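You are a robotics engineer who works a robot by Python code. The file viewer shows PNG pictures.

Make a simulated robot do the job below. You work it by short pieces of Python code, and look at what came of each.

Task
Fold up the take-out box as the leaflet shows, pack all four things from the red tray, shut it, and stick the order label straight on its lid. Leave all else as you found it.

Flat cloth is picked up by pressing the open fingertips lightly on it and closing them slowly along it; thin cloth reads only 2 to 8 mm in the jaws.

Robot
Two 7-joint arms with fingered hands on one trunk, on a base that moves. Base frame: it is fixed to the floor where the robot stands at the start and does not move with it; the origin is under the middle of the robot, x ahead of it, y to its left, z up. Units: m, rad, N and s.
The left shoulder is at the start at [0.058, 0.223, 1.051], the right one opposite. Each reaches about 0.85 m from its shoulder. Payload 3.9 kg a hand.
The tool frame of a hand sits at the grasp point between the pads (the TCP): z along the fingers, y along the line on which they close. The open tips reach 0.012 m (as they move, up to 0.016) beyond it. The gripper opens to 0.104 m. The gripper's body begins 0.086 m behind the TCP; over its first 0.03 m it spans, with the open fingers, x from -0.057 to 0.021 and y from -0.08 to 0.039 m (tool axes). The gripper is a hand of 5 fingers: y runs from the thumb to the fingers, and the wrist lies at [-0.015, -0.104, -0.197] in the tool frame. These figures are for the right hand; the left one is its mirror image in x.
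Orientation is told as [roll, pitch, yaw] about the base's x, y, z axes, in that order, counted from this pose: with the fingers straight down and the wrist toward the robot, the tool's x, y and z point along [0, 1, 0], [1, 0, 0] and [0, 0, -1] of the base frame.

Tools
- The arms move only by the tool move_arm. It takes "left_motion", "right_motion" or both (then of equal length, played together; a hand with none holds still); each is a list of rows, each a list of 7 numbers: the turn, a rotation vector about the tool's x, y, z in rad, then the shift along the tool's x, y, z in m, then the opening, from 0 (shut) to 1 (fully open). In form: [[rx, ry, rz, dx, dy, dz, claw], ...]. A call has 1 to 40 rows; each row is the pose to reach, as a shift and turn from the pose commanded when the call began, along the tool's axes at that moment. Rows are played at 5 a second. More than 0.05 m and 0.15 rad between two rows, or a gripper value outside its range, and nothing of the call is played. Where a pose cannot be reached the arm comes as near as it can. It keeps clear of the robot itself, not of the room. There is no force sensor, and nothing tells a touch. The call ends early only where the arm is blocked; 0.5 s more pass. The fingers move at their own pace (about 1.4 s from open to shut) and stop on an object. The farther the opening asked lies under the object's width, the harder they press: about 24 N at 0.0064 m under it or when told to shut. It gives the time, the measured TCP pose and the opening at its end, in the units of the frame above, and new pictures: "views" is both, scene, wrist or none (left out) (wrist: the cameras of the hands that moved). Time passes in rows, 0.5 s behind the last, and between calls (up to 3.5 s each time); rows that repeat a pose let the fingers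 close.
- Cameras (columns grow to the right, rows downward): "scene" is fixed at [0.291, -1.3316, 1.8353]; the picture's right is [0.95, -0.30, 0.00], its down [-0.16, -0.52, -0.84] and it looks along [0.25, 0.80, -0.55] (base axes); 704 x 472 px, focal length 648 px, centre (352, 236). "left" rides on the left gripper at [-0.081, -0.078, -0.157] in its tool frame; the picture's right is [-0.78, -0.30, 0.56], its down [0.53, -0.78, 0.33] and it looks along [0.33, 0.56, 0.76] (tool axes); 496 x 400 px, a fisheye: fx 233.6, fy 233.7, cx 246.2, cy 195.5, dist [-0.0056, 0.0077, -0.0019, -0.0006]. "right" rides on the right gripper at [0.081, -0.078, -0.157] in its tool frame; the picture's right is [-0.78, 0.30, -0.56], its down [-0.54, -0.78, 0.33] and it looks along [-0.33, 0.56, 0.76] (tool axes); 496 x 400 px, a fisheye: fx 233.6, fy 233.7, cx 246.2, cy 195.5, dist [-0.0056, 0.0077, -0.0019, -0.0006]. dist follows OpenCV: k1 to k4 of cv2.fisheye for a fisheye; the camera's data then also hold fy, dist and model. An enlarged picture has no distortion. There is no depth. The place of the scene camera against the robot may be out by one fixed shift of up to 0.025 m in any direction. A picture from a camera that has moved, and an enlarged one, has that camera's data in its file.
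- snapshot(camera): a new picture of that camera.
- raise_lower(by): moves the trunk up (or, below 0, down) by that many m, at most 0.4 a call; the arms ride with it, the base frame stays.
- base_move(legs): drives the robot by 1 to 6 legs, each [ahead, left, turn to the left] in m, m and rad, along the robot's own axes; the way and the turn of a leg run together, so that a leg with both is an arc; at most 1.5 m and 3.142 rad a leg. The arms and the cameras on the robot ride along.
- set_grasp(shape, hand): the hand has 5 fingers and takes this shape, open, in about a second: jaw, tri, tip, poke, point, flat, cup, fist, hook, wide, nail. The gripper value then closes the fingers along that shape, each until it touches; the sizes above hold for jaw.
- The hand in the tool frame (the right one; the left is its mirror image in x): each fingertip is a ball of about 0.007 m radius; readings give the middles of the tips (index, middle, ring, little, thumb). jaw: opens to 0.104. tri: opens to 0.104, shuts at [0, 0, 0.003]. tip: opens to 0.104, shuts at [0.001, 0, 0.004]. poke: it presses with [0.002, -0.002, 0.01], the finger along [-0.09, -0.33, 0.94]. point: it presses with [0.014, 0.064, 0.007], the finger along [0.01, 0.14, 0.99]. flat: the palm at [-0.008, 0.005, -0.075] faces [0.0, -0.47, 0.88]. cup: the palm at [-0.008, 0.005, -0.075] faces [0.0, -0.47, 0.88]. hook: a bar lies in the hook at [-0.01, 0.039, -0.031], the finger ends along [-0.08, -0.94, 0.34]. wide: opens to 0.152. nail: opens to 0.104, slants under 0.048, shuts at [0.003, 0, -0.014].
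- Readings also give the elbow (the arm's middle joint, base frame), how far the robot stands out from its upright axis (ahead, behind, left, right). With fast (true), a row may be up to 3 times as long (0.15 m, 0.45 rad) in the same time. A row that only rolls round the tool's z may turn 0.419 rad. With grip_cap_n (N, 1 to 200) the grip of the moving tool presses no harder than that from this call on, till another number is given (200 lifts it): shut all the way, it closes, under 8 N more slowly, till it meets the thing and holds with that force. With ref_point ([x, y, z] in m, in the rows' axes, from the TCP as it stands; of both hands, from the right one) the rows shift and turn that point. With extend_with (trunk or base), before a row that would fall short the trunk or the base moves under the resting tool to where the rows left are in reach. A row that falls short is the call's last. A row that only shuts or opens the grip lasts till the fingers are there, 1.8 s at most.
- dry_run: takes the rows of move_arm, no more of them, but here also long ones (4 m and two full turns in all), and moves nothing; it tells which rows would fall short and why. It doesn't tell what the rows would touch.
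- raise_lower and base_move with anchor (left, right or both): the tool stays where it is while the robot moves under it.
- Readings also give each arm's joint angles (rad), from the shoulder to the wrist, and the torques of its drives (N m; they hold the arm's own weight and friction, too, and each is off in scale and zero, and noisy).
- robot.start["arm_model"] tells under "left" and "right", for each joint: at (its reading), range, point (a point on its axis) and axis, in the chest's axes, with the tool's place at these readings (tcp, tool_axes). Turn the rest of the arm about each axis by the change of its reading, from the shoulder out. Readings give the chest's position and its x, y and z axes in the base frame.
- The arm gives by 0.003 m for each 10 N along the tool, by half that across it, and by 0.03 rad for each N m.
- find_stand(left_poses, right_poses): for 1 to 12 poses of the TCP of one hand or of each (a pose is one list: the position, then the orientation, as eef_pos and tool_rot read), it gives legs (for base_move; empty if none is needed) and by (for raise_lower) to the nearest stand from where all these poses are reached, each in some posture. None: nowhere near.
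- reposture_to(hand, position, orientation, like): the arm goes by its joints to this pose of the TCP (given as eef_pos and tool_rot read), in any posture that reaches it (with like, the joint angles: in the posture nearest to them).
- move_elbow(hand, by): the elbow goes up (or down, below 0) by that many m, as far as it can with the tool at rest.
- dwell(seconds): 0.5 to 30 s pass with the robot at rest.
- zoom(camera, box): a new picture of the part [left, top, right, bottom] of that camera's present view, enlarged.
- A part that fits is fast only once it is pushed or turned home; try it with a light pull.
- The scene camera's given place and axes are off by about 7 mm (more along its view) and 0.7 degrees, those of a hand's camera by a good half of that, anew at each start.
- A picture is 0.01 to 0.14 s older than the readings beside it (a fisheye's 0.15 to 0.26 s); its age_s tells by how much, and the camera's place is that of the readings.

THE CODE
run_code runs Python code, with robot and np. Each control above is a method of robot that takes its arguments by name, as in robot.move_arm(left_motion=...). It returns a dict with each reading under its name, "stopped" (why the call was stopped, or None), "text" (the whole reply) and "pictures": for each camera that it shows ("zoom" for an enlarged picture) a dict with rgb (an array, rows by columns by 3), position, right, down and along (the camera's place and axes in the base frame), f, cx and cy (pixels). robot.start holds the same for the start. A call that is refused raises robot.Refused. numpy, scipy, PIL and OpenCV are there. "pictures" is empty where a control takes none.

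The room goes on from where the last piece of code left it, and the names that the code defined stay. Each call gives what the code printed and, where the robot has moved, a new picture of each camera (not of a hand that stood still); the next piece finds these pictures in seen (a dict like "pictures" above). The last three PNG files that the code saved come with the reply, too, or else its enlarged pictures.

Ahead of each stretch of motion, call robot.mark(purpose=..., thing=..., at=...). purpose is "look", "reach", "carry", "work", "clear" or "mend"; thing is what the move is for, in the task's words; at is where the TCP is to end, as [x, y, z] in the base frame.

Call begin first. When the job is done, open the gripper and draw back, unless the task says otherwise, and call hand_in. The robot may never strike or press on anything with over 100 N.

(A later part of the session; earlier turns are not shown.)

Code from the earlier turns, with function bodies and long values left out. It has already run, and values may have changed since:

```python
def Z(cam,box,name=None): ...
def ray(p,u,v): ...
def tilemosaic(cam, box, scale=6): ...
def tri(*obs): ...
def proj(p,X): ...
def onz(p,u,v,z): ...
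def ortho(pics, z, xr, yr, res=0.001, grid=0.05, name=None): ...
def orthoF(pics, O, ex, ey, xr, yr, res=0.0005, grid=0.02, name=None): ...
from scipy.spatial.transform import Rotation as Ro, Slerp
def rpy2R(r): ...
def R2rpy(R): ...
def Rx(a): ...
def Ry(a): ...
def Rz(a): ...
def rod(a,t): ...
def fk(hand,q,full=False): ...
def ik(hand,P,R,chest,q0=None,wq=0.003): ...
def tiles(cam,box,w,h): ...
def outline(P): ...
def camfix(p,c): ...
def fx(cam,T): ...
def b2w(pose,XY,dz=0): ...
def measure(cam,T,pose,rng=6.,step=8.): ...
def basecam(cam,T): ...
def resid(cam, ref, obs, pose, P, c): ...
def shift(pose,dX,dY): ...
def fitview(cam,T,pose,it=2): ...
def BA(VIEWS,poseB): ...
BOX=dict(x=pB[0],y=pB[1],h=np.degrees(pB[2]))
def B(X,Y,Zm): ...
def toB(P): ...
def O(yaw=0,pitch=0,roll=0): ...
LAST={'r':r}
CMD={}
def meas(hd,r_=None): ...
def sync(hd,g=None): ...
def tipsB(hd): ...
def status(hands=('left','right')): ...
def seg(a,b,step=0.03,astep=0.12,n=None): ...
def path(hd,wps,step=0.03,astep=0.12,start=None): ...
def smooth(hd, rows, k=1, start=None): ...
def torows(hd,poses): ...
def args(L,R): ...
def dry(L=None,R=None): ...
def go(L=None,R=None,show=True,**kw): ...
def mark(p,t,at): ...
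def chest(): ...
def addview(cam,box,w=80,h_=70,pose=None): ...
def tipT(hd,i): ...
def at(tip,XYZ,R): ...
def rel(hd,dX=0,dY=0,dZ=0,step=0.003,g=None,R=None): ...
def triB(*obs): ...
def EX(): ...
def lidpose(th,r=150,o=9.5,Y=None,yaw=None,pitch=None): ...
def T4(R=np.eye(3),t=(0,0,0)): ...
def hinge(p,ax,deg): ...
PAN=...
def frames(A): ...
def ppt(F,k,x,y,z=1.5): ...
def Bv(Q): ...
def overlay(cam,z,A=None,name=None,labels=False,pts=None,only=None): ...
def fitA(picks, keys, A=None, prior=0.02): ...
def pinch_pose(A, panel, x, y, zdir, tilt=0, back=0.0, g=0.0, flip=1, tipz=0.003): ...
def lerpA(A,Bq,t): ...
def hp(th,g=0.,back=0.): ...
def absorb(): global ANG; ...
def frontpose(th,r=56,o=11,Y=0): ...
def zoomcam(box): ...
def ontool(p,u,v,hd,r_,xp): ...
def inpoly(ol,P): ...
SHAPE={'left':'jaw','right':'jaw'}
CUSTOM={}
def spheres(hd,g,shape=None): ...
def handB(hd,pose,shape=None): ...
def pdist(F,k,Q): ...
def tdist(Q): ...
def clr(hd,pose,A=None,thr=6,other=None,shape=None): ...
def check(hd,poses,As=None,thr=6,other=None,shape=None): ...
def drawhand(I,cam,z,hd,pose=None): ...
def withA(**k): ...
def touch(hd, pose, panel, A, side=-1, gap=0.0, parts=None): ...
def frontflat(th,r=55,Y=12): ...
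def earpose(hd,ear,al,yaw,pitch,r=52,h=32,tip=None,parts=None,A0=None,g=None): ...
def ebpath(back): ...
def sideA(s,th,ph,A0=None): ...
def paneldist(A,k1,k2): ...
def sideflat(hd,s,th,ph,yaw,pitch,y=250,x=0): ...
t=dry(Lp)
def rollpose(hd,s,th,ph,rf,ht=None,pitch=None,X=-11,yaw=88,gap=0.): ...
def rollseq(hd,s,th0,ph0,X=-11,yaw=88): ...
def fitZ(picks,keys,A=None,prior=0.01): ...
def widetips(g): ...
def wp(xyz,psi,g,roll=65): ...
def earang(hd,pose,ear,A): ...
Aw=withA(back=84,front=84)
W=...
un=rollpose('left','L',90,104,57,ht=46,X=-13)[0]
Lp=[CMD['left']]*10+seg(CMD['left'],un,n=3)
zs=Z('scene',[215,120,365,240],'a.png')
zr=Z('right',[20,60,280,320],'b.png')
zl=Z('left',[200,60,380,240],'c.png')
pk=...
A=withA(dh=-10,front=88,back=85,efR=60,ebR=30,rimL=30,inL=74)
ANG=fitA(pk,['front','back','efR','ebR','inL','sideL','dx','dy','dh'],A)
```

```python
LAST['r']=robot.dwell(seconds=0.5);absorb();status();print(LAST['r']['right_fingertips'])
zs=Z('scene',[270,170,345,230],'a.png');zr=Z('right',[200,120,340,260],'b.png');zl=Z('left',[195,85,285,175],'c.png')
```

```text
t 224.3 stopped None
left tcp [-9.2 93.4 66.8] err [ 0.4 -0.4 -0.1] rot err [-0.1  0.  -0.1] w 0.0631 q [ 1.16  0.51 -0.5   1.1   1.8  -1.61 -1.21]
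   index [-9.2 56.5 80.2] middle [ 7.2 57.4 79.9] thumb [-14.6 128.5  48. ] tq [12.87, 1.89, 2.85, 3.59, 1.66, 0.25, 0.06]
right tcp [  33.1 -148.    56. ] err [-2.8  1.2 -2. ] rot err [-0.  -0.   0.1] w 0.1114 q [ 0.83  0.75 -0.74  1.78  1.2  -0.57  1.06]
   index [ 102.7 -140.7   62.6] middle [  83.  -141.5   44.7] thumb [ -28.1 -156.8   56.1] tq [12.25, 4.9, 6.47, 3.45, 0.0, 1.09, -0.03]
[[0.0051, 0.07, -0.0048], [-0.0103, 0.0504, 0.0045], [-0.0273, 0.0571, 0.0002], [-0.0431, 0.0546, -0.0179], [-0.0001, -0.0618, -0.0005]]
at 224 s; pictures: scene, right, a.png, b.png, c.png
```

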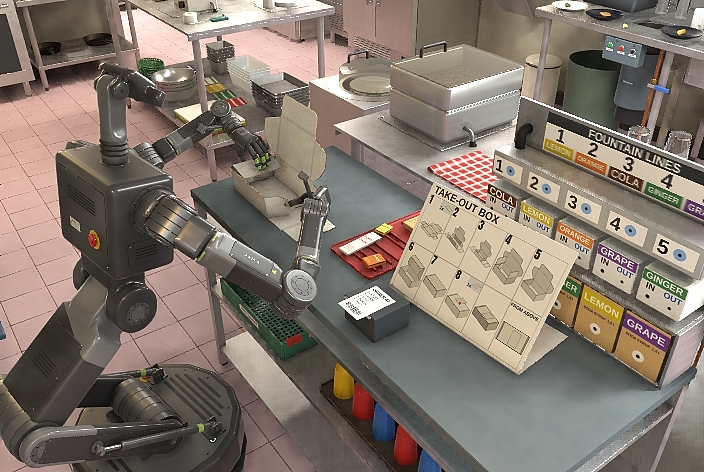

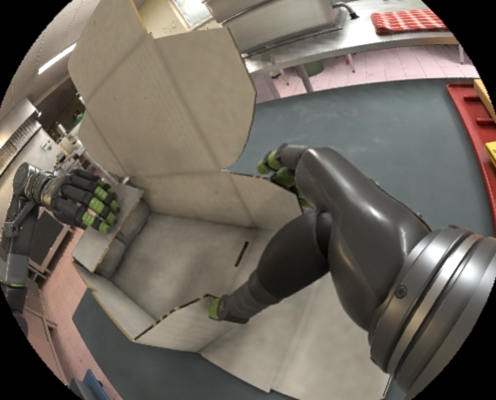

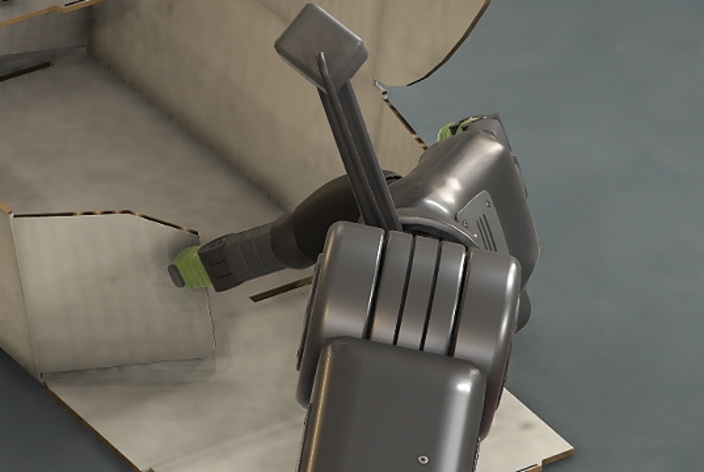

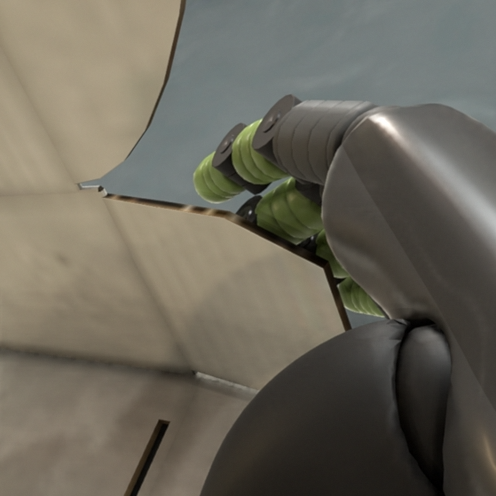

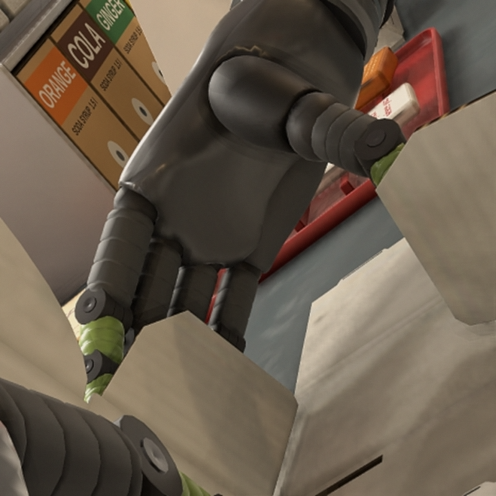

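```python
def span(T,I,tilt=20,hd='right'):
    T=np.array(T,float);I=np.array(I,float);D=np.linalg.norm(I-T);g=np.clip((np.sqrt(D*D-36)-14.5)/152,0,1);tp=widetips(g)
    y=(I-T)/D;z=np.array([0,np.cos(np.radians(tilt)),-np.sin(np.radians(tilt))]);z-=y*(z@y);z/=np.linalg.norm(z);R=np.stack([np.cross(y,z),y,z],1)
    v=tp[0]-tp[4];R=R@Ro.align_vectors([[0,1,0]],[v/np.linalg.norm(v)])[0].as_matrix();R=Rz(BOX['h'])@R
    return (Bv(T)-R@tp[4]/1000,R,g)
T=(-28.5,-157,57)
W=[span(T,(108,-143,64),24),span(T,(116,-146,76),23),span(T,(116,-149,92),22),span(T,(115,-150,107),21),span(T,(113,-150,118),20),span(T,(105,-150,118),20),span(T,(97,-149,118),20),span(T,(89,-148,118),20),span(T,(89,-148,118),20)]
print([round(w[2],2) for w in W],np.degrees(Ro.from_matrix(W[0][1]@CMD['right'][1].T).as_rotvec()).round(1),toB(W[0][0]).round(0))
check('right',W,[ANG]*5+[withA(back=b) for b in (81,84,88,88)]);print(clr('left',CMD['left'],withA(back=90),15));dry(None,W)
```

```text
[np.float64(0.81), np.float64(0.87), np.float64(0.88), np.float64(0.9), np.float64(0.92), np.float64(0.87), np.float64(0.82), np.float64(0.78), np.float64(0.78)] [ 1.  -0.5 -3.2] [  40. -147.   56.]
0 [  40. -147.   56.] {'efR': 'thumb_tip -3, thumb 6'}
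1 [  44. -146.   61.] {'efR': 'thumb_tip -3, thumb 5'}
2 [  45. -147.   69.] {'efR': 'thumb_tip -3, thumb 5'}
3 [  45. -146.   76.] {'efR': 'thumb_tip -3, thumb 5', 'dustR': 'index 2'}
4 [  44. -145.   82.] {'efR': 'thumb_tip -3, thumb 5', 'dustR': 'index -5, index_tip 2'}
5 [  40. -147.   83.] {'efR': 'thumb_tip -3, thumb 6', 'dustR': 'index -7, index_tip -3'}
6 [  36. -149.   83.] {'efR': 'thumb_tip -3', 'dustR': 'index -8, index_tip -4'}
7 [  32. -151.   84.] {'efR': 'thumb_tip -3', 'dustR': 'index -7, index_tip -3'}
8 [  32. -151.   84.] {'efR': 'thumb_tip -3', 'dustR': 'index -7, index_tip -3'}
{'efL': 'thumb_tip 10, thumb 14', 'ebL': 'thumb_tip 11, thumb 13', 'sideL': 'thumb_tip -1, thumb 1', 'rimL': 'thumb 4', 'inL': 'middle_tip -3, index_tip -2, ring_tip -0'}
every row is in reach
right fingertips at the last pose, as now bent (base frame): [[0.724, 0.402, 0.908], [0.714, 0.401, 0.884], [0.729, 0.396, 0.874], [0.739, 0.376, 0.865], [0.616, 0.364, 0.847]]
at 224 s; pictures: scene
```

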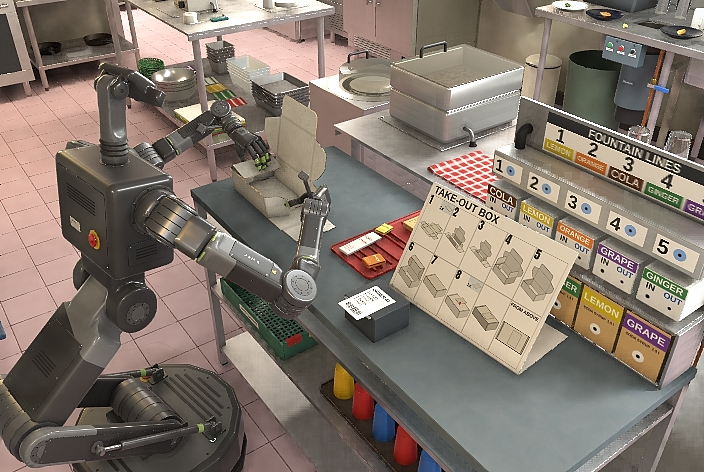

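```python
W=[span(T,(110,-143,64),24),span(T,(122,-146,74),23),span(T,(125,-149,90),22),span(T,(124,-148,105),21),span(T,(122,-146,117),20),span(T,(113,-144,118),20),span(T,(104,-143,118),20),span(T,(96,-143,118),20),span(T,(90,-143,118),20),span(T,(90,-143,118),20),span(T,(90,-143,118),20)]
check('right',W[2:5])
mark('work','take-out box',W[-1][0]);go(None,W);print(LAST['r']['right_fingertips'])
zs=Z('scene',[215,100,365,240]);overlay('scene',zs,withA(back=88),name='a.png');zr=Z('right',[20,60,330,370]);overlay('right',zr,withA(back=88),name='b.png');zl=Z('left',[200,60,380,240]);overlay('left',zl,withA(back=88),name='c.png')
```

```text
0 [  49. -144.   66.] {'efR': 'thumb_tip -3, thumb 5'}
1 [  49. -142.   74.] {'efR': 'thumb_tip -3, thumb 5'}
2 [  49. -140.   80.] {'efR': 'thumb_tip -3, thumb 5', 'dustR': 'index -2'}
t 227.2 stopped None
right tcp [  31.  -146.7   82.8] err [-1.6  1.4 -1.4] rot err [ 0.   0.1 -0.1] w 0.1351 q [ 0.8   0.81 -0.86  1.81  1.04 -0.07  0.96]
   index [  89.6 -143.4  116.4] middle [  96.3 -146.3  101.3] thumb [ -39.2 -161.5   53.2] tq [12.47, 5.13, 6.79, 3.9, -0.2, 1.27, -0.09]
[[0.005, 0.0673, -0.0038], [-0.0116, 0.0668, -0.0015], [-0.0275, 0.0652, -0.0022], [-0.0431, 0.0618, -0.023], [-0.0001, -0.0771, -0.009]]
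at 227 s; pictures: scene, right, a.png, b.png, c.png
```

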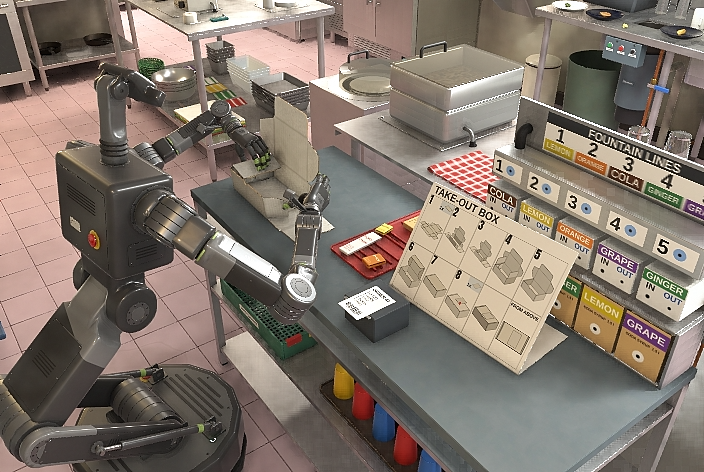

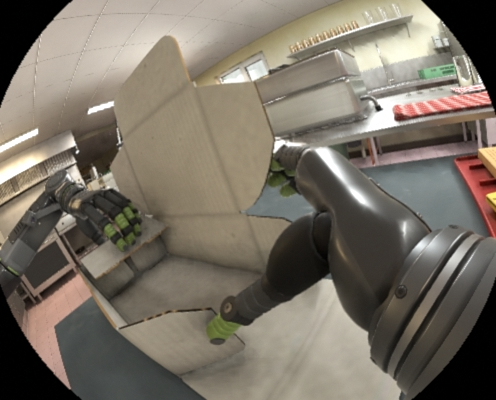

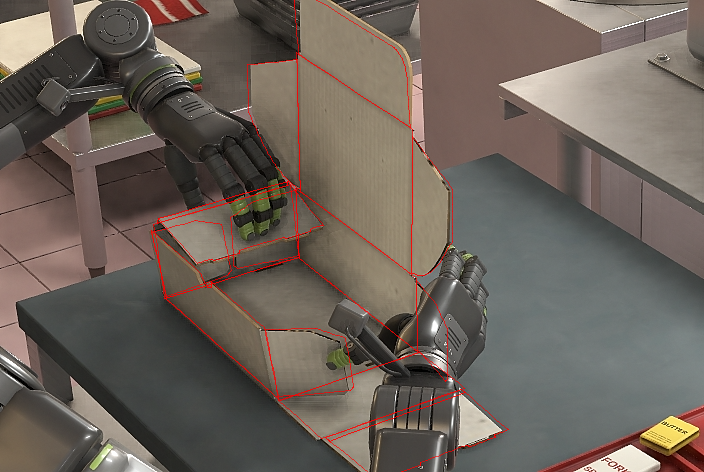

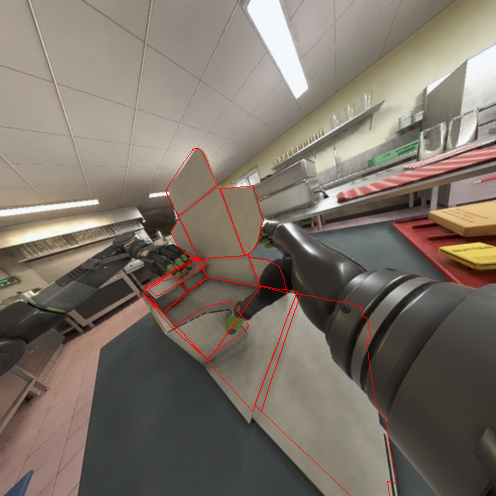

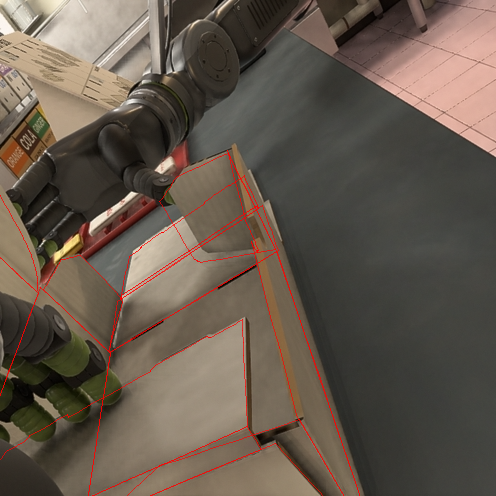

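```python
ANG.update(back=88,efR=52,ebR=2)
def rp(ph,rf,ht,X=-12,ex_=0,s='L',hd='left',yaw=87):
    (P,R,g),A,p=rollpose(hd,s,90,ph,rf,ht=ht,X=X,yaw=yaw);return (P-R[:,1]*ex_/2000,R,g+ex_/104)
Lp=[rp(104,56,47),rp(106,56,47),rp(114,56,45),rp(122,56,42),rp(130,56,39),rp(138,55,35),rp(138,55,35)]
Lp=seg(CMD['left'],Lp[0],n=2)+Lp[1:]
check('left',Lp[-1:],[sideA('L',90,138)])
mark('work','take-out box',Lp[-1][0]);go(Lp);status(['right'])
zs=Z('scene',[215,130,315,205],'a.png');zl=Z('left',[270,140,355,225],'c.png')
```

```text
0 [-12.  97.  46.] {'sideL': 'thumb_tip 0, thumb 2', 'rimL': 'thumb 4', 'inL': 'middle_tip -2, index_tip -1, ring_tip 0'}
t 229.3 stopped None
left tcp [-12.5  96.1  46.4] err [-0.4 -1.   0.7] rot err [ 0.2  0.  -0.4] w 0.0394 q [ 1.25  0.48 -0.62  1.07  1.67 -1.71 -1.26]
   index [-16.9  68.9  47.4] middle [-0.2 68.3 49.3] thumb [-14.  120.4  38.4] tq [12.01, 0.5, 2.49, 3.54, 1.6, 0.14, 0.07]
t 229.3 stopped None
right tcp [  30.9 -146.6   82.9] err [-1.8  1.6 -1.3] rot err [-0.   0.2  0.1] w 0.1346 q [ 0.8   0.81 -0.86  1.81  1.04 -0.07  0.96]
   index [  88.8 -142.   117.4] middle [  95.5 -145.1  101.2] thumb [ -37.6 -161.7   53.7] tq [12.04, 5.49, 6.92, 3.95, -0.11, 1.34, -0.04]
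at 229 s; pictures: scene, left, a.png, c.png
```

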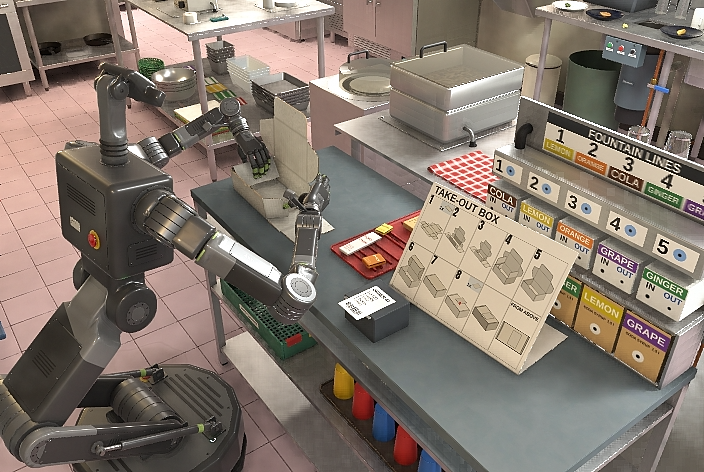

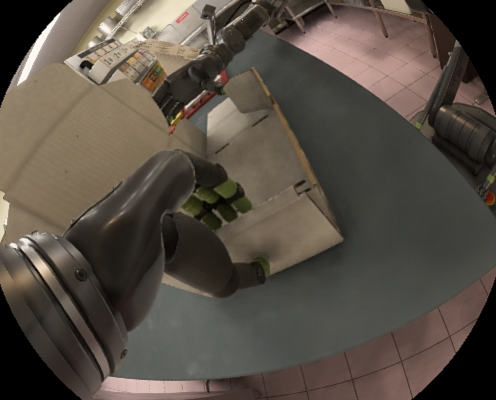

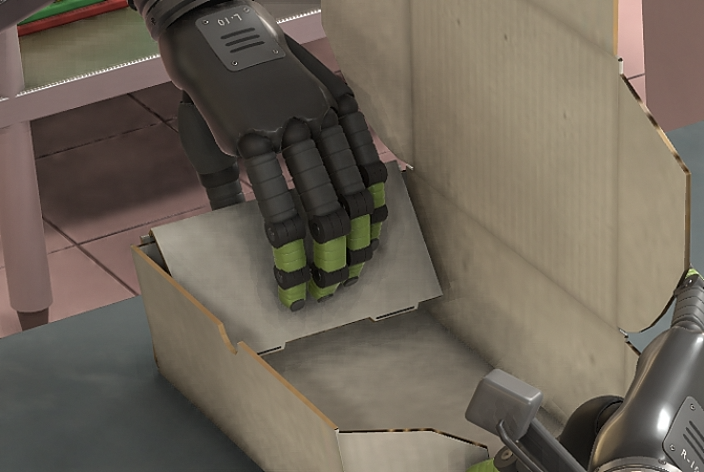

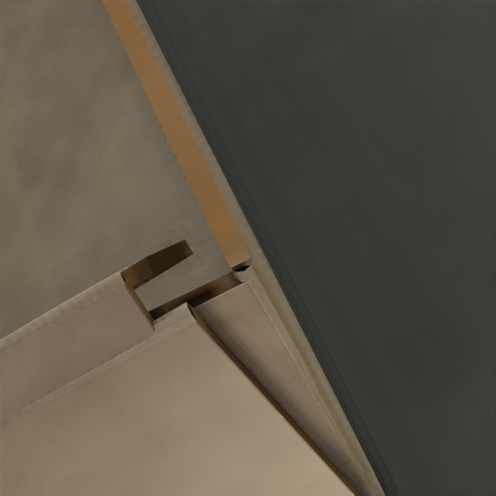

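```python
Lp=[rp(146,55,31),rp(154,55,27),rp(161,55,23),rp(167,56,21),rp(172,57,19),rp(176,58,18),rp(180,59,17)]
P,R,g=Lp[-1];Lp+=[(P-[0,0,0.001],R,0.04),(P-[0,0,0.002],R,0.0),(P-[0,0,0.002],R,0.0)]
mark('work','take-out box',Lp[-1][0]);go(Lp,grip_cap_n=15);status(['right'])
zs=Z('scene',[222,145,292,200],'a.png');zl=Z('left',[250,130,355,235],'c.png');zr=Z('right',[70,200,190,320],'b.png')
```

```text
t 231.6 stopped None
left tcp [-12.7 110.1  27.7] err [-0.7 -3.8  6.4] rot err [-0.6 -0.5 -0.7] w 0.0174 q [ 1.25  0.48 -0.65  1.04  1.62 -1.7  -1.31]
   index [-17.8  97.8  26.5] middle [-1.5 96.2 27.2] thumb [-13.1 116.3  25.9] tq [8.97, 3.15, 0.6, 1.13, -1.69, 0.01, -0.04]
t 231.6 stopped None
right tcp [  30.4 -147.8   83.2] err [-2.3  0.3 -1. ] rot err [-0.   0.2  0.1] w 0.1346 q [ 0.8   0.81 -0.87  1.81  1.05 -0.07  0.96]
   index [  88.3 -143.2  117.6] middle [  95.  -146.3  101.4] thumb [ -38.1 -162.9   54.1] tq [11.98, 5.44, 6.7, 3.53, -0.14, 1.23, -0.09]
at 232 s; pictures: scene, left, a.png, c.png, b.png
```

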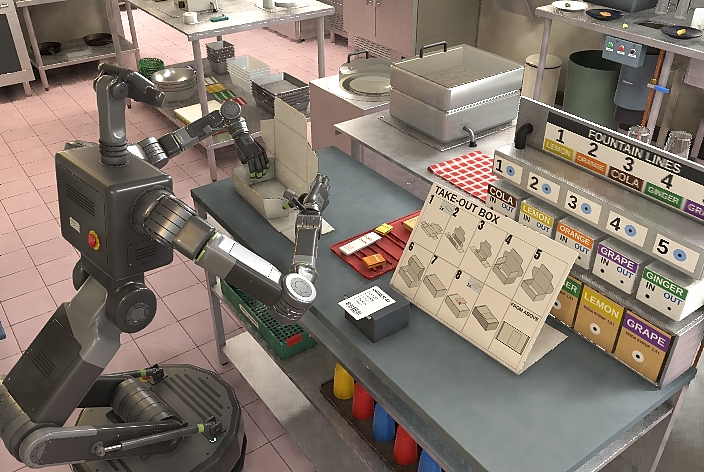

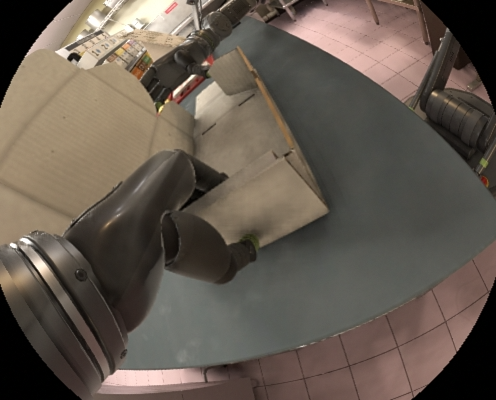

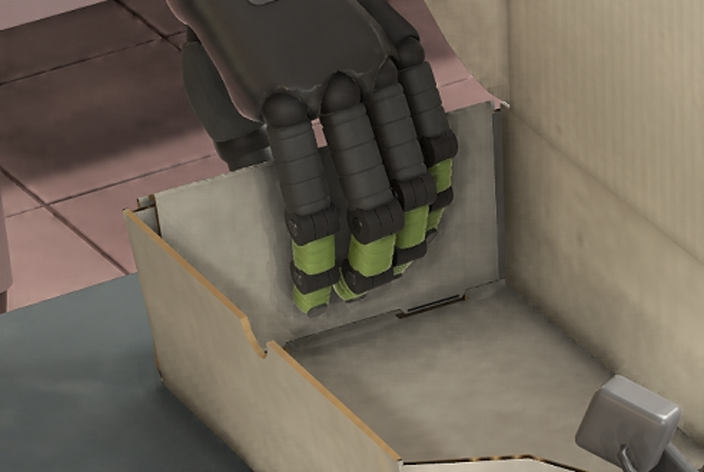

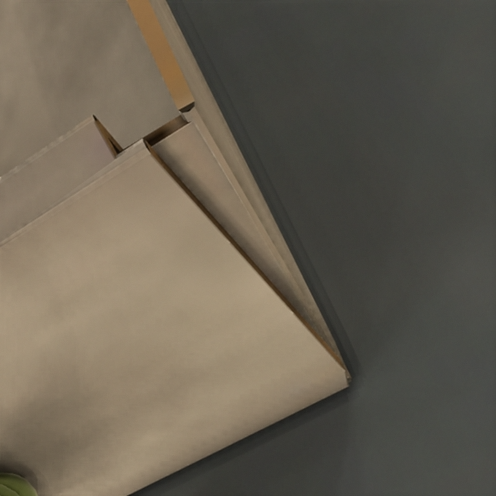

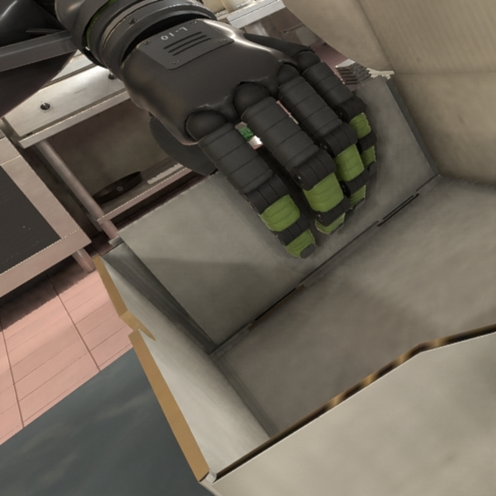

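```python
z1=Z('scene',[250,172,282,194],'a.png');z2=Z('right',[112,245,172,305],'b.png');z3=Z('right',[140,240,172,272],'c.png')
```

```text
at 232 s; pictures: a.png, b.png, c.png
```

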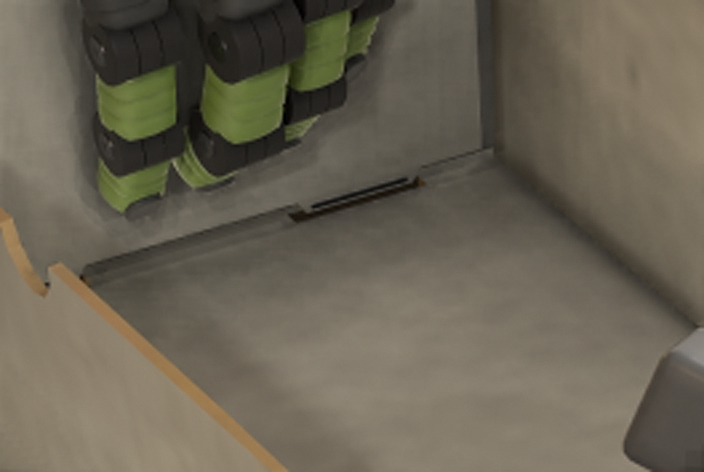

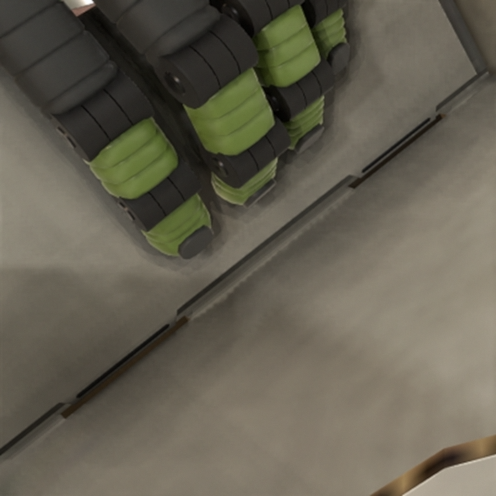

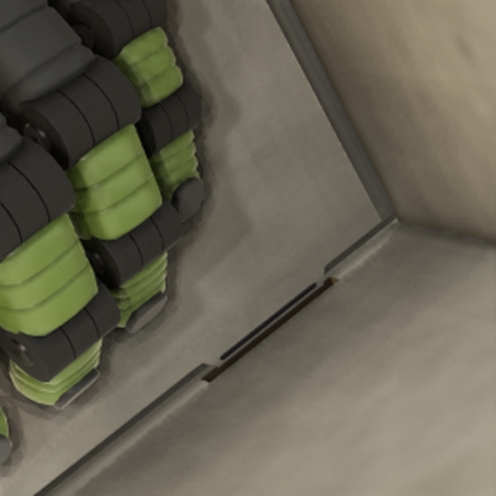

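```python
zs2=Z('scene',[226,158,246,172],'a.png');zl2=Z('left',[268,140,303,175],'b.png');zr2=Z('right',[76,255,106,285],'c.png')
print(triB(('left',zl,95,116),('scene',zs,157,193)),triB(('left',zl,144,141),('scene',zs,137,198)),triB(('left',zl,194,102),('scene',zs,124,210)),triB(('left',zl,349,386),('scene',zs,163,383)))
```

```text
(array([-73.6, 104.7,  84.2]), array([0.7, 0.7])) (array([-78.3, 111.4,  81.2]), array([0.1, 0.1])) (array([-85.7, 108.5,  79.3]), array([0.2, 0.2])) (array([-76.6, 111.5,   0.4]), array([0., 0.]))
at 232 s; pictures: a.png, b.png, c.png
```

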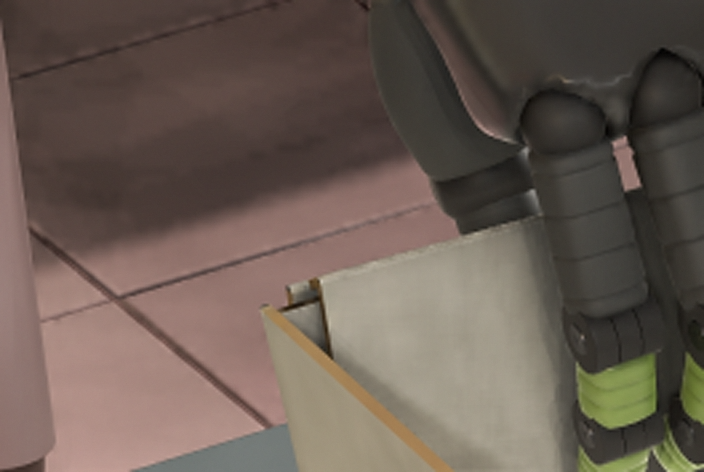

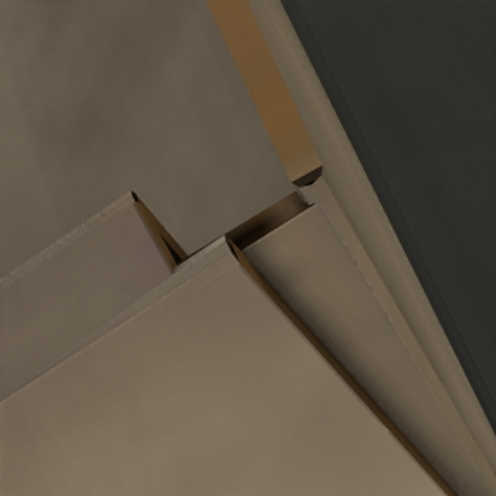

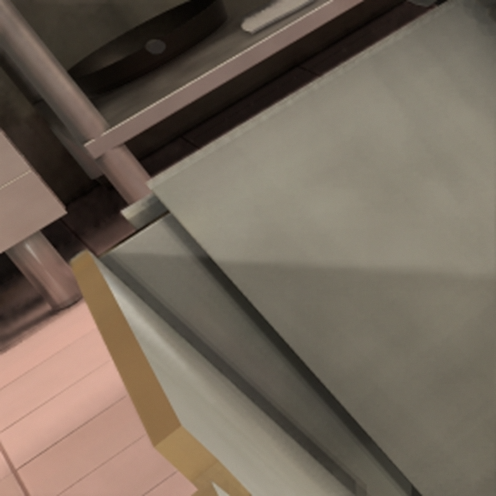

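```python
ANG.update(sideL=90,rimL=67,inL=113,front=84,back=88,dx=-2.,dy=-6.,efL=90,ebL=90,efR=35,ebR=0);absorb()
P,R,g=CMD['right'];Rb=Rz(BOX['h'])
Rp=[(P+Rb@[0.002,-0.002,0],R,0.92),(P+Rb@[0.003,-0.008,0.002],R,1.0)]
Rp+=smooth('right',path('right',[(P+Rb@[0.0,-0.075,0.025],R,1.0,0.022),(B(-110,-215,135),O(15,-22,25),1.0,0.03)],start=Rp[-1]),start=Rp[-1])
check('right',Rp);t=dry(None,Rp);assert t.startswith('every')
mark('clear','take-out box',Rp[-1][0]);go(None,Rp)
LAST['r']=robot.set_grasp(shape='poke',hand='right');sync('right',1.0);print(LAST['r']['right_fingertips']);status()
zs=Z('scene',[205,100,365,240]);overlay('scene',zs,name='a.png');zl=Z('left',[200,40,380,240]);overlay('left',zl,name='c.png');Z('right',[180,120,340,300],'b.png')
```

```text
0 [  37. -144.   84.] {'efR': 'thumb_tip 1, thumb 3', 'dustR': 'index -2'}
1 [  38. -150.   86.] {'efR': 'thumb_tip -9, thumb 4', 'dustR': 'index 3'}
2 [  37. -167.   92.] {'efR': 'thumb_tip 6'}
right hand would fall short: row 13 (row 13: joint 4 at its end (1 is at the shoulder); short by 0.022 m and 0.105 rad; the last pose is in reach with the trunk moved by 0.05 m; with extend_with the robot looks for a place from which the rows are in reach)
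right fingertips at the last pose, as now bent (base frame): [[0.6, 0.308, 0.954], [0.61, 0.298, 0.945], [0.618, 0.285, 0.939], [0.624, 0.262, 0.948], [0.492, 0.23, 0.903]]
Traceback (most recent call last):
  File "code94", line 5, in <module>
    check('right',Rp);t=dry(None,Rp);assert t.startswith('every')
                                            ~~~~~~~~~~~~^^^^^^^^^
AssertionError
at 232 s; pictures: scene
```

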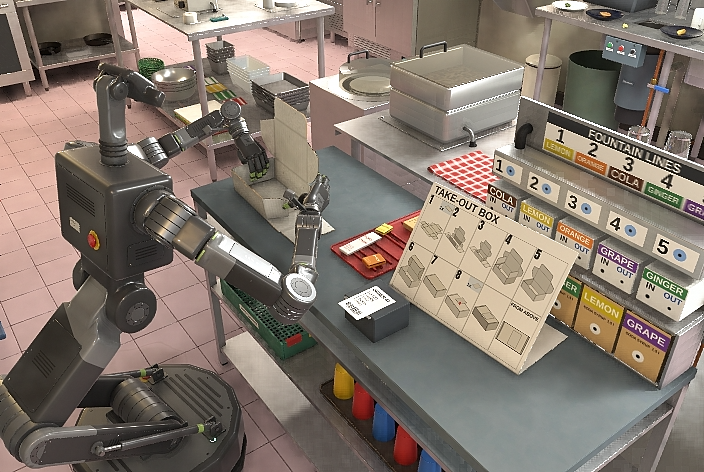

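```python
Rp=Rp[:2]+path('right',[(P+Rb@[-0.005,-0.08,0.03],R,1.0,0.024)],start=Rp[1])
t=dry(None,Rp);assert t.startswith('every')
mark('clear','take-out box',Rp[-1][0]);go(None,Rp)
LAST['r']=robot.set_grasp(shape='poke',hand='right');sync('right',1.0);print(LAST['r']['right_fingertips']);status()
zs=Z('scene',[205,100,365,240]);overlay('scene',zs,name='a.png');zl=Z('left',[200,20,380,240]);overlay('left',zl,name='c.png');Z('right',[180,120,340,300],'b.png')
for s_ in (0.223,-0.223):print(toB(chest()[0]+chest()[1]@[0.0376,s_,0]).round(0))
```

```text
every row is in reach
right fingertips at the last pose, as now bent (base frame): [[0.74, 0.33, 0.937], [0.747, 0.329, 0.921], [0.754, 0.324, 0.907], [0.764, 0.302, 0.898], [0.626, 0.273, 0.874]]
t 234.1 stopped None
right tcp [  26.9 -219.4  113.3] err [-2.7  2.7 -0.9] rot err [0.1 0.2 0.1] w 0.1518 q [ 1.11  1.14 -1.25  1.88  1.07  0.18  1.2 ]
   index [  97.3 -223.6  156.8] middle [ 106.3 -227.6  143.2] thumb [ -49.8 -240.6   82.8] tq [11.06, 5.33, 7.72, 1.25, -0.26, 1.1, -0.03]
[[0.0018, 0.0045, 0.0037], [-0.0094, -0.0033, -0.0416], [-0.025, -0.0074, -0.053], [-0.0381, -0.0086, -0.0561], [0.0096, -0.0003, -0.0385]]
t 235.7 stopped None
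left tcp [-10.1 116.7  26.9] err [-0.1 -3.2  5.6] rot err [-0.5 -0.4 -0.5] w 0.0153 q [ 1.25  0.48 -0.65  1.04  1.62 -1.7  -1.31]
   index [-14.3 104.5  25.8] middle [  1.3 104.5  26.9] thumb [-10.9 123.4  24.5] tq [9.3, 3.06, 0.84, 1.52, -1.07, -0.35, 0.01]
right tcp [  27.4 -219.3  113.8] err [0. 0. 0.] rot err [0. 0. 0.] w 0.0 q [ 1.11  1.14 -1.25  1.88  1.07  0.18  1.2 ]
   index [  30.9 -214.9  116. ] middle [  26.  -261.9  117.3] thumb [  20.9 -252.9  133.8] tq [10.66, 6.47, 7.69, 1.26, -0.21, 1.14, -0.03]
[-534.   57.  260.]
[-451. -382.  260.]
at 236 s; pictures: scene, right, a.png, c.png, b.png
```

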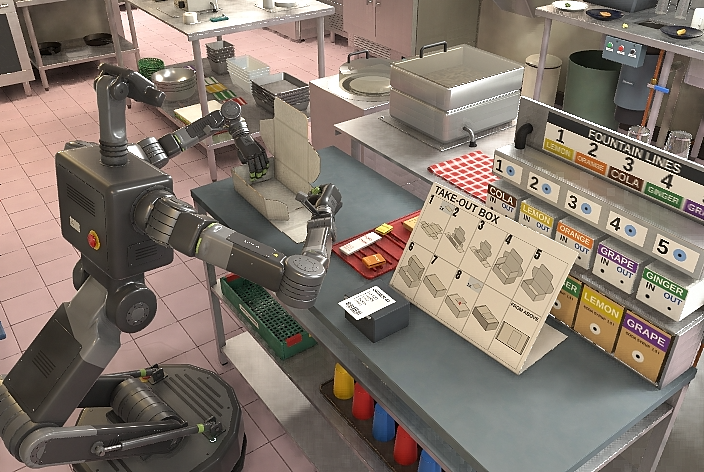

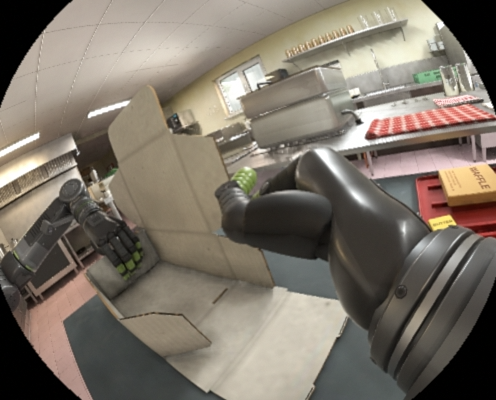

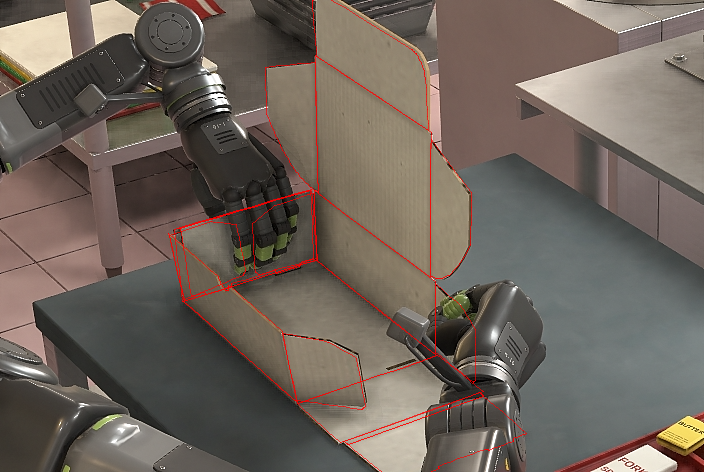

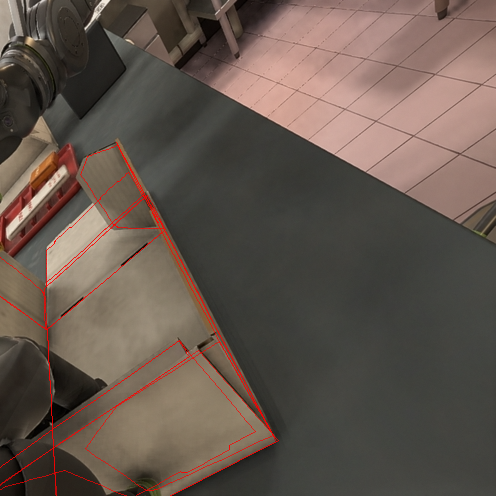

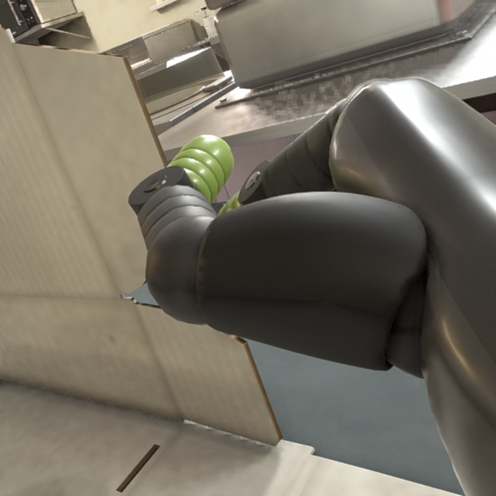

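```python
POKE=np.array([[1.8,4,3.7],[-9.4,-3.3,-41.6],[-25,-7.4,-53],[-38,-8.6,-56],[9.6,-0.3,-38.5]]);CUSTOM['poke']=lambda g:POKE
_sph=spheres
def spheres(hd,g,shape=None):
    n,C,r_=_sph(hd,g,shape);shape=shape or SHAPE[hd]
    if shape=='poke':
        E=np.array([[x,y,z] for x,z in((-10,-37),(-27,-42),(-42,-47)) for y in (30,14)]+[[10,-22,-38],[5,-28,-55]],float);E[:,0]*=(1 if hd=='right' else -1)
        n=np.r_[n,['fist']*len(E)];C=np.r_[C,E];r_=np.r_[r_,[10.]*len(E)]
    return n,C,r_
SHAPE['right']='poke';pk0=POKE[0]/1000
RR=O(25,-44)
Rp=smooth('right',path('right',[(at(pk0,(-55,-140,140),O(30,-25,25)),O(30,-25,25),1.0,0.035),(at(pk0,(-112,10,105),RR),RR,1.0,0.035),(at(pk0,(-106,58,66),RR),RR,1.0,0.025)],astep=0.14))
Rp+=path('right',[(at(pk0,(-94,60,62),RR),RR,1.0,0.007),(at(pk0,(-80.5,60,62.5),RR),RR,1.0,0.003)],start=Rp[-1])
check('right',Rp);t=dry(None,Rp);assert t.startswith('every')
P,R,g=CMD['left'];Lp=[(P+[0,0,0.0015],R,0.0)]
mark('work','take-out box',Rp[-1][0]);go(Lp,Rp,grip_cap_n=8)
zs=Z('scene',[205,130,305,205]);overlay('scene',zs,withA(front=90),name='a.png');zl=Z('left',[240,110,350,220]);overlay('left',zl,withA(front=90),name='c.png');zr=Z('right',[150,100,330,300],'b.png')
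```

```text
15 [-98.  56.  62.] {'front': 'index_tip 3'}
16 [-95.  56.  62.] {'front': 'index_tip 1, index 6'}
17 [-93.  56.  62.] {'front': 'index_tip -2, index 3'}
18 [-90.  56.  62.] {'front': 'index_tip -5, index 0'}
19 [-87.  56.  62.] {'front': 'index_tip -8, index -2'}
20 [-85.  56.  62.] {'front': 'index_tip -10, index -5'}
every row is in reach
right fingertips at the last pose, as now bent (base frame): [[0.499, 0.542, 0.85], [0.48, 0.509, 0.879], [0.483, 0.49, 0.884], [0.489, 0.479, 0.886], [0.47, 0.526, 0.878]]
t 240.5 stopped None
left tcp [ -9.6 117.6  25.5] err [ 0.4 -2.3  2.7] rot err [-0.  -0.2 -0.3] w 0.0127 q [ 1.25  0.49 -0.65  1.04  1.61 -1.7  -1.3 ]
   index [-15.2 104.6  22.7] middle [  2.  105.9  24.9] thumb [-10.3 125.6  21.9] tq [11.09, 1.42, 1.75, 2.48, 0.58, -0.41, 0.02]
right tcp [-84.1  57.8  60.7] err [ 0.5  1.7 -1.7] rot err [-0.1  0.1 -0.3] w 0.0 q [ 1.11  0.06 -1.45  1.9  -0.42 -1.52  1.31]
   index [-85.6  60.2  57. ] middle [-112.3   34.9   92.1] thumb [-114.    51.3   88.3] tq [12.24, -1.68, 6.75, 1.98, -1.61, 0.31, 0.01]
at 240 s; pictures: scene, right, a.png, c.png, b.png
```

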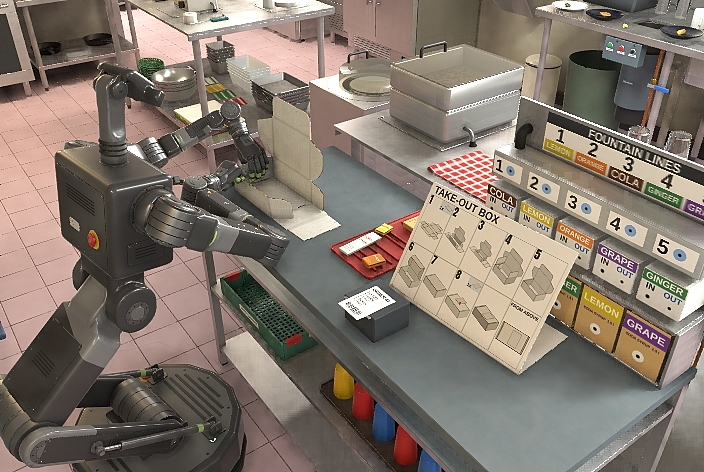

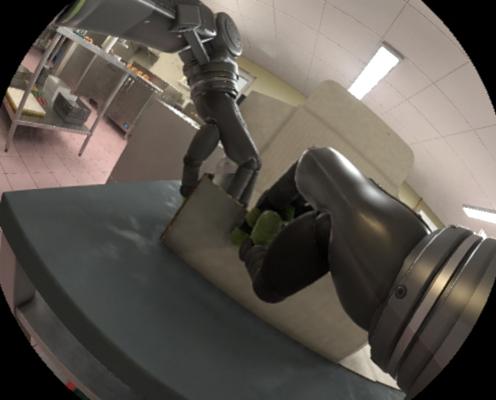

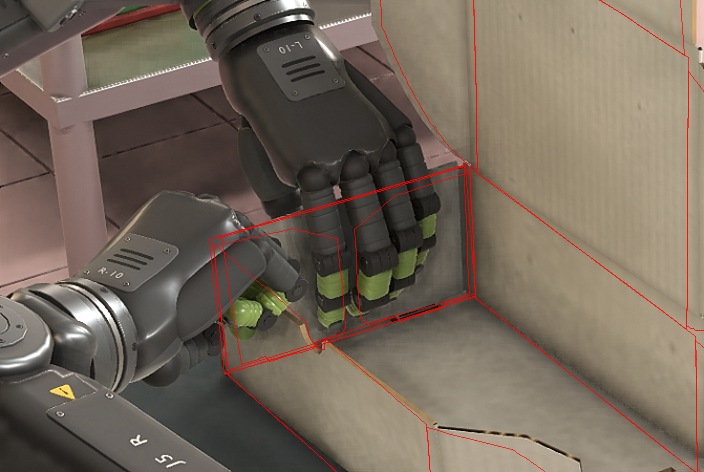

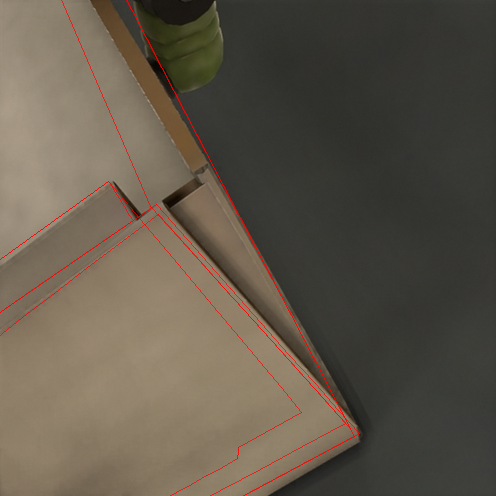

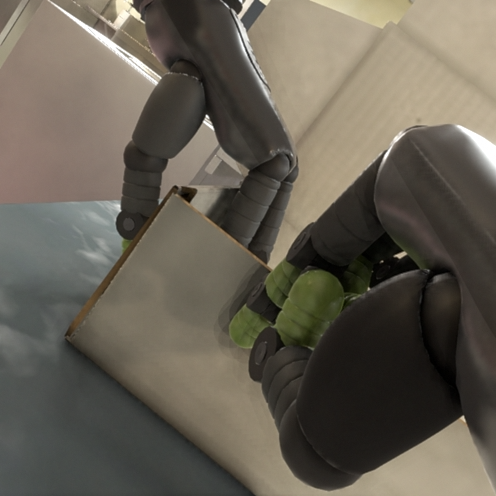

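```python
RR=O(12,-60)
Rp=path('right',[(at(pk0,(-79,66,62),RR),RR,1.0,0.01),(at(pk0,(-73,66,62.5),RR),RR,1.0,0.002)],astep=0.1)
check('right',Rp[-1:],[withA(front=91)]);t=dry(None,Rp);assert t.startswith('every')
mark('work','take-out box',Rp[-1][0]);go(None,Rp);status(['left'])
zs=Z('scene',[205,130,305,205]);overlay('scene',zs,withA(front=90),name='a.png');zl=Z('left',[240,110,350,220]);overlay('left',zl,withA(front=90),name='c.png');zr=Z('right',[150,100,330,300],'b.png')
```

```text
0 [-78.  63.  61.] {'front': 'index_tip -10, index 0'}
every row is in reach
right fingertips at the last pose, as now bent (base frame): [[0.5, 0.549, 0.847], [0.468, 0.517, 0.869], [0.469, 0.499, 0.871], [0.47, 0.484, 0.874], [0.466, 0.533, 0.867]]
STOPPED stopped in row 3 (right hand): the arm was blocked; the commanded pose is now the measured one
t 242.3 stopped stopped in row 3 (right hand): the arm was blocked; the commanded pose is now the measured one
right tcp [-79.   56.6  64.1] err [0. 0. 0.] rot err [0. 0. 0.] w 0.0 q [ 1.14  0.03 -1.54  1.85 -0.52 -1.6   1.4 ]
   index [-78.3  59.1  62.7] middle [-111.6   35.1   91.9] thumb [-111.7   51.6   88.5] tq [11.5, -2.64, 6.4, 2.68, -1.29, 0.2, -0.03]
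t 242.3 stopped stopped in row 3 (right hand): the arm was blocked; the commanded pose is now the measured one
left tcp [ -8.9 119.6  25.2] err [ 1.1 -0.3  2.4] rot err [-0.  -0.1 -0.2] w 0.0123 q [ 1.25  0.49 -0.65  1.04  1.61 -1.7  -1.3 ]
   index [-14.5 106.6  22.4] middle [  2.7 109.   25.1] thumb [-10.4 127.5  21.6] tq [12.57, 1.71, 2.74, 2.94, 0.94, -0.19, 0.0]
at 242 s; pictures: scene, right, a.png, c.png, b.png
```

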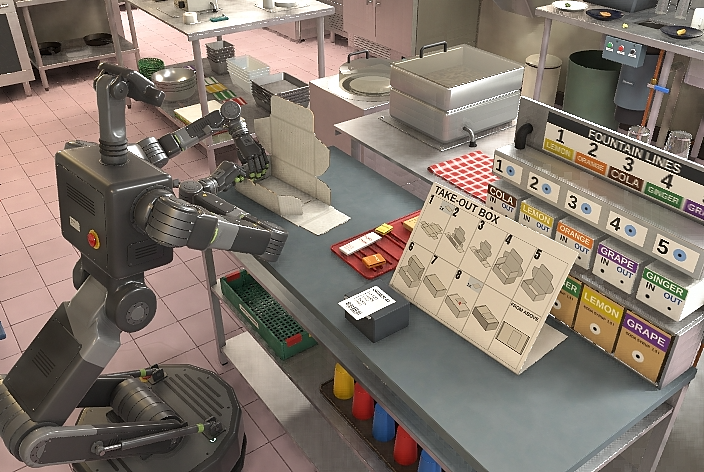

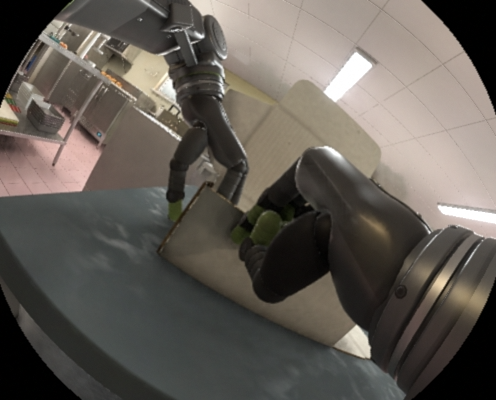

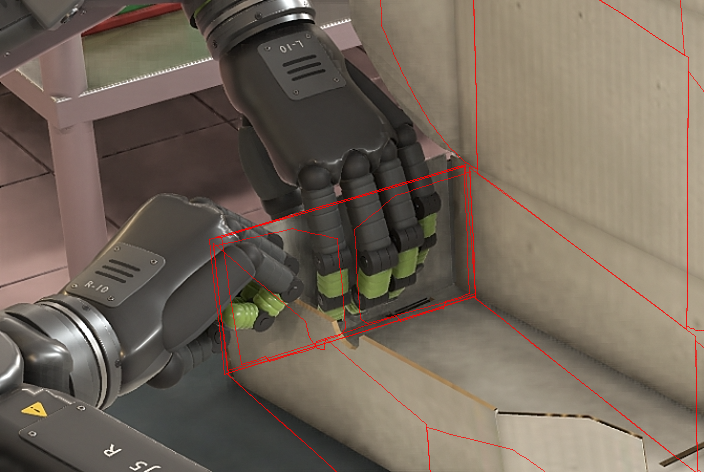

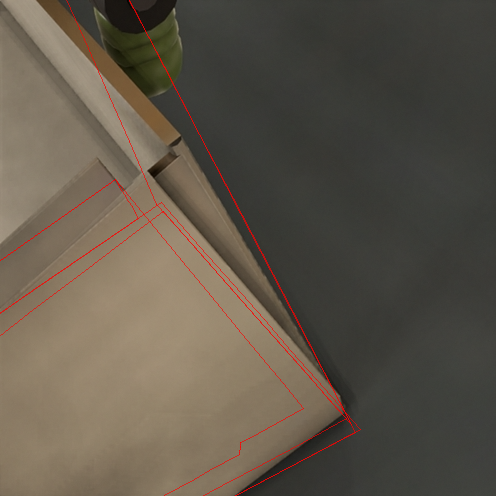

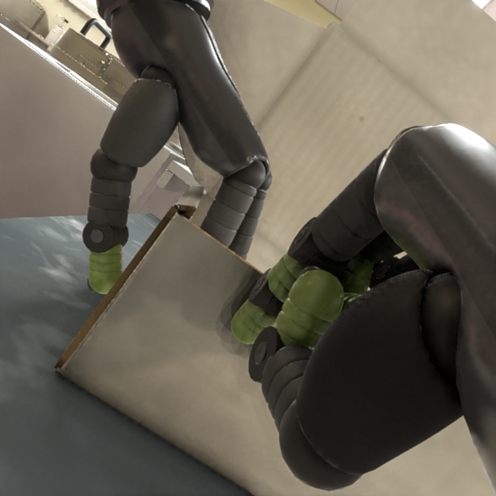

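```python
el=toB(np.array(LAST['r']['right_elbow']));print('elbow',el.round(0),'table dist',tdist(el[None]).round(0));print(LAST['r']['text'][-500:])
zs=Z('scene',[205,110,365,280],'a.png');z2=Z('scene',[235,205,315,275],'b.png')
```

```text
elbow [-186. -322.   77.] table dist [77.]
, -2.64, 6.4, 2.68, -1.29, 0.2, -0.03]
right_elbow: [0.5133, 0.1461, 0.8675]
right joints allow a turn about the tool's z of: [0.873, -2.094]
trunk travel left (down, up): [-0.175, 0.216]
robot x, y, heading: [0.1229, 0.1753, 0.501]
stands out: [0.668, 0.423, 0.442, 0.281]
chest position: [0.1404, 0.1914, 1.0574]
chest axes: [[0.8664, 0.47, -0.1687], [-0.477, 0.8789, -0.0013], [0.1476, 0.0816, 0.9857]]
stopped in row 3 (right hand): the arm was blocked; the commanded pose is now the measured one
at 242 s; pictures: a.png, b.png
```

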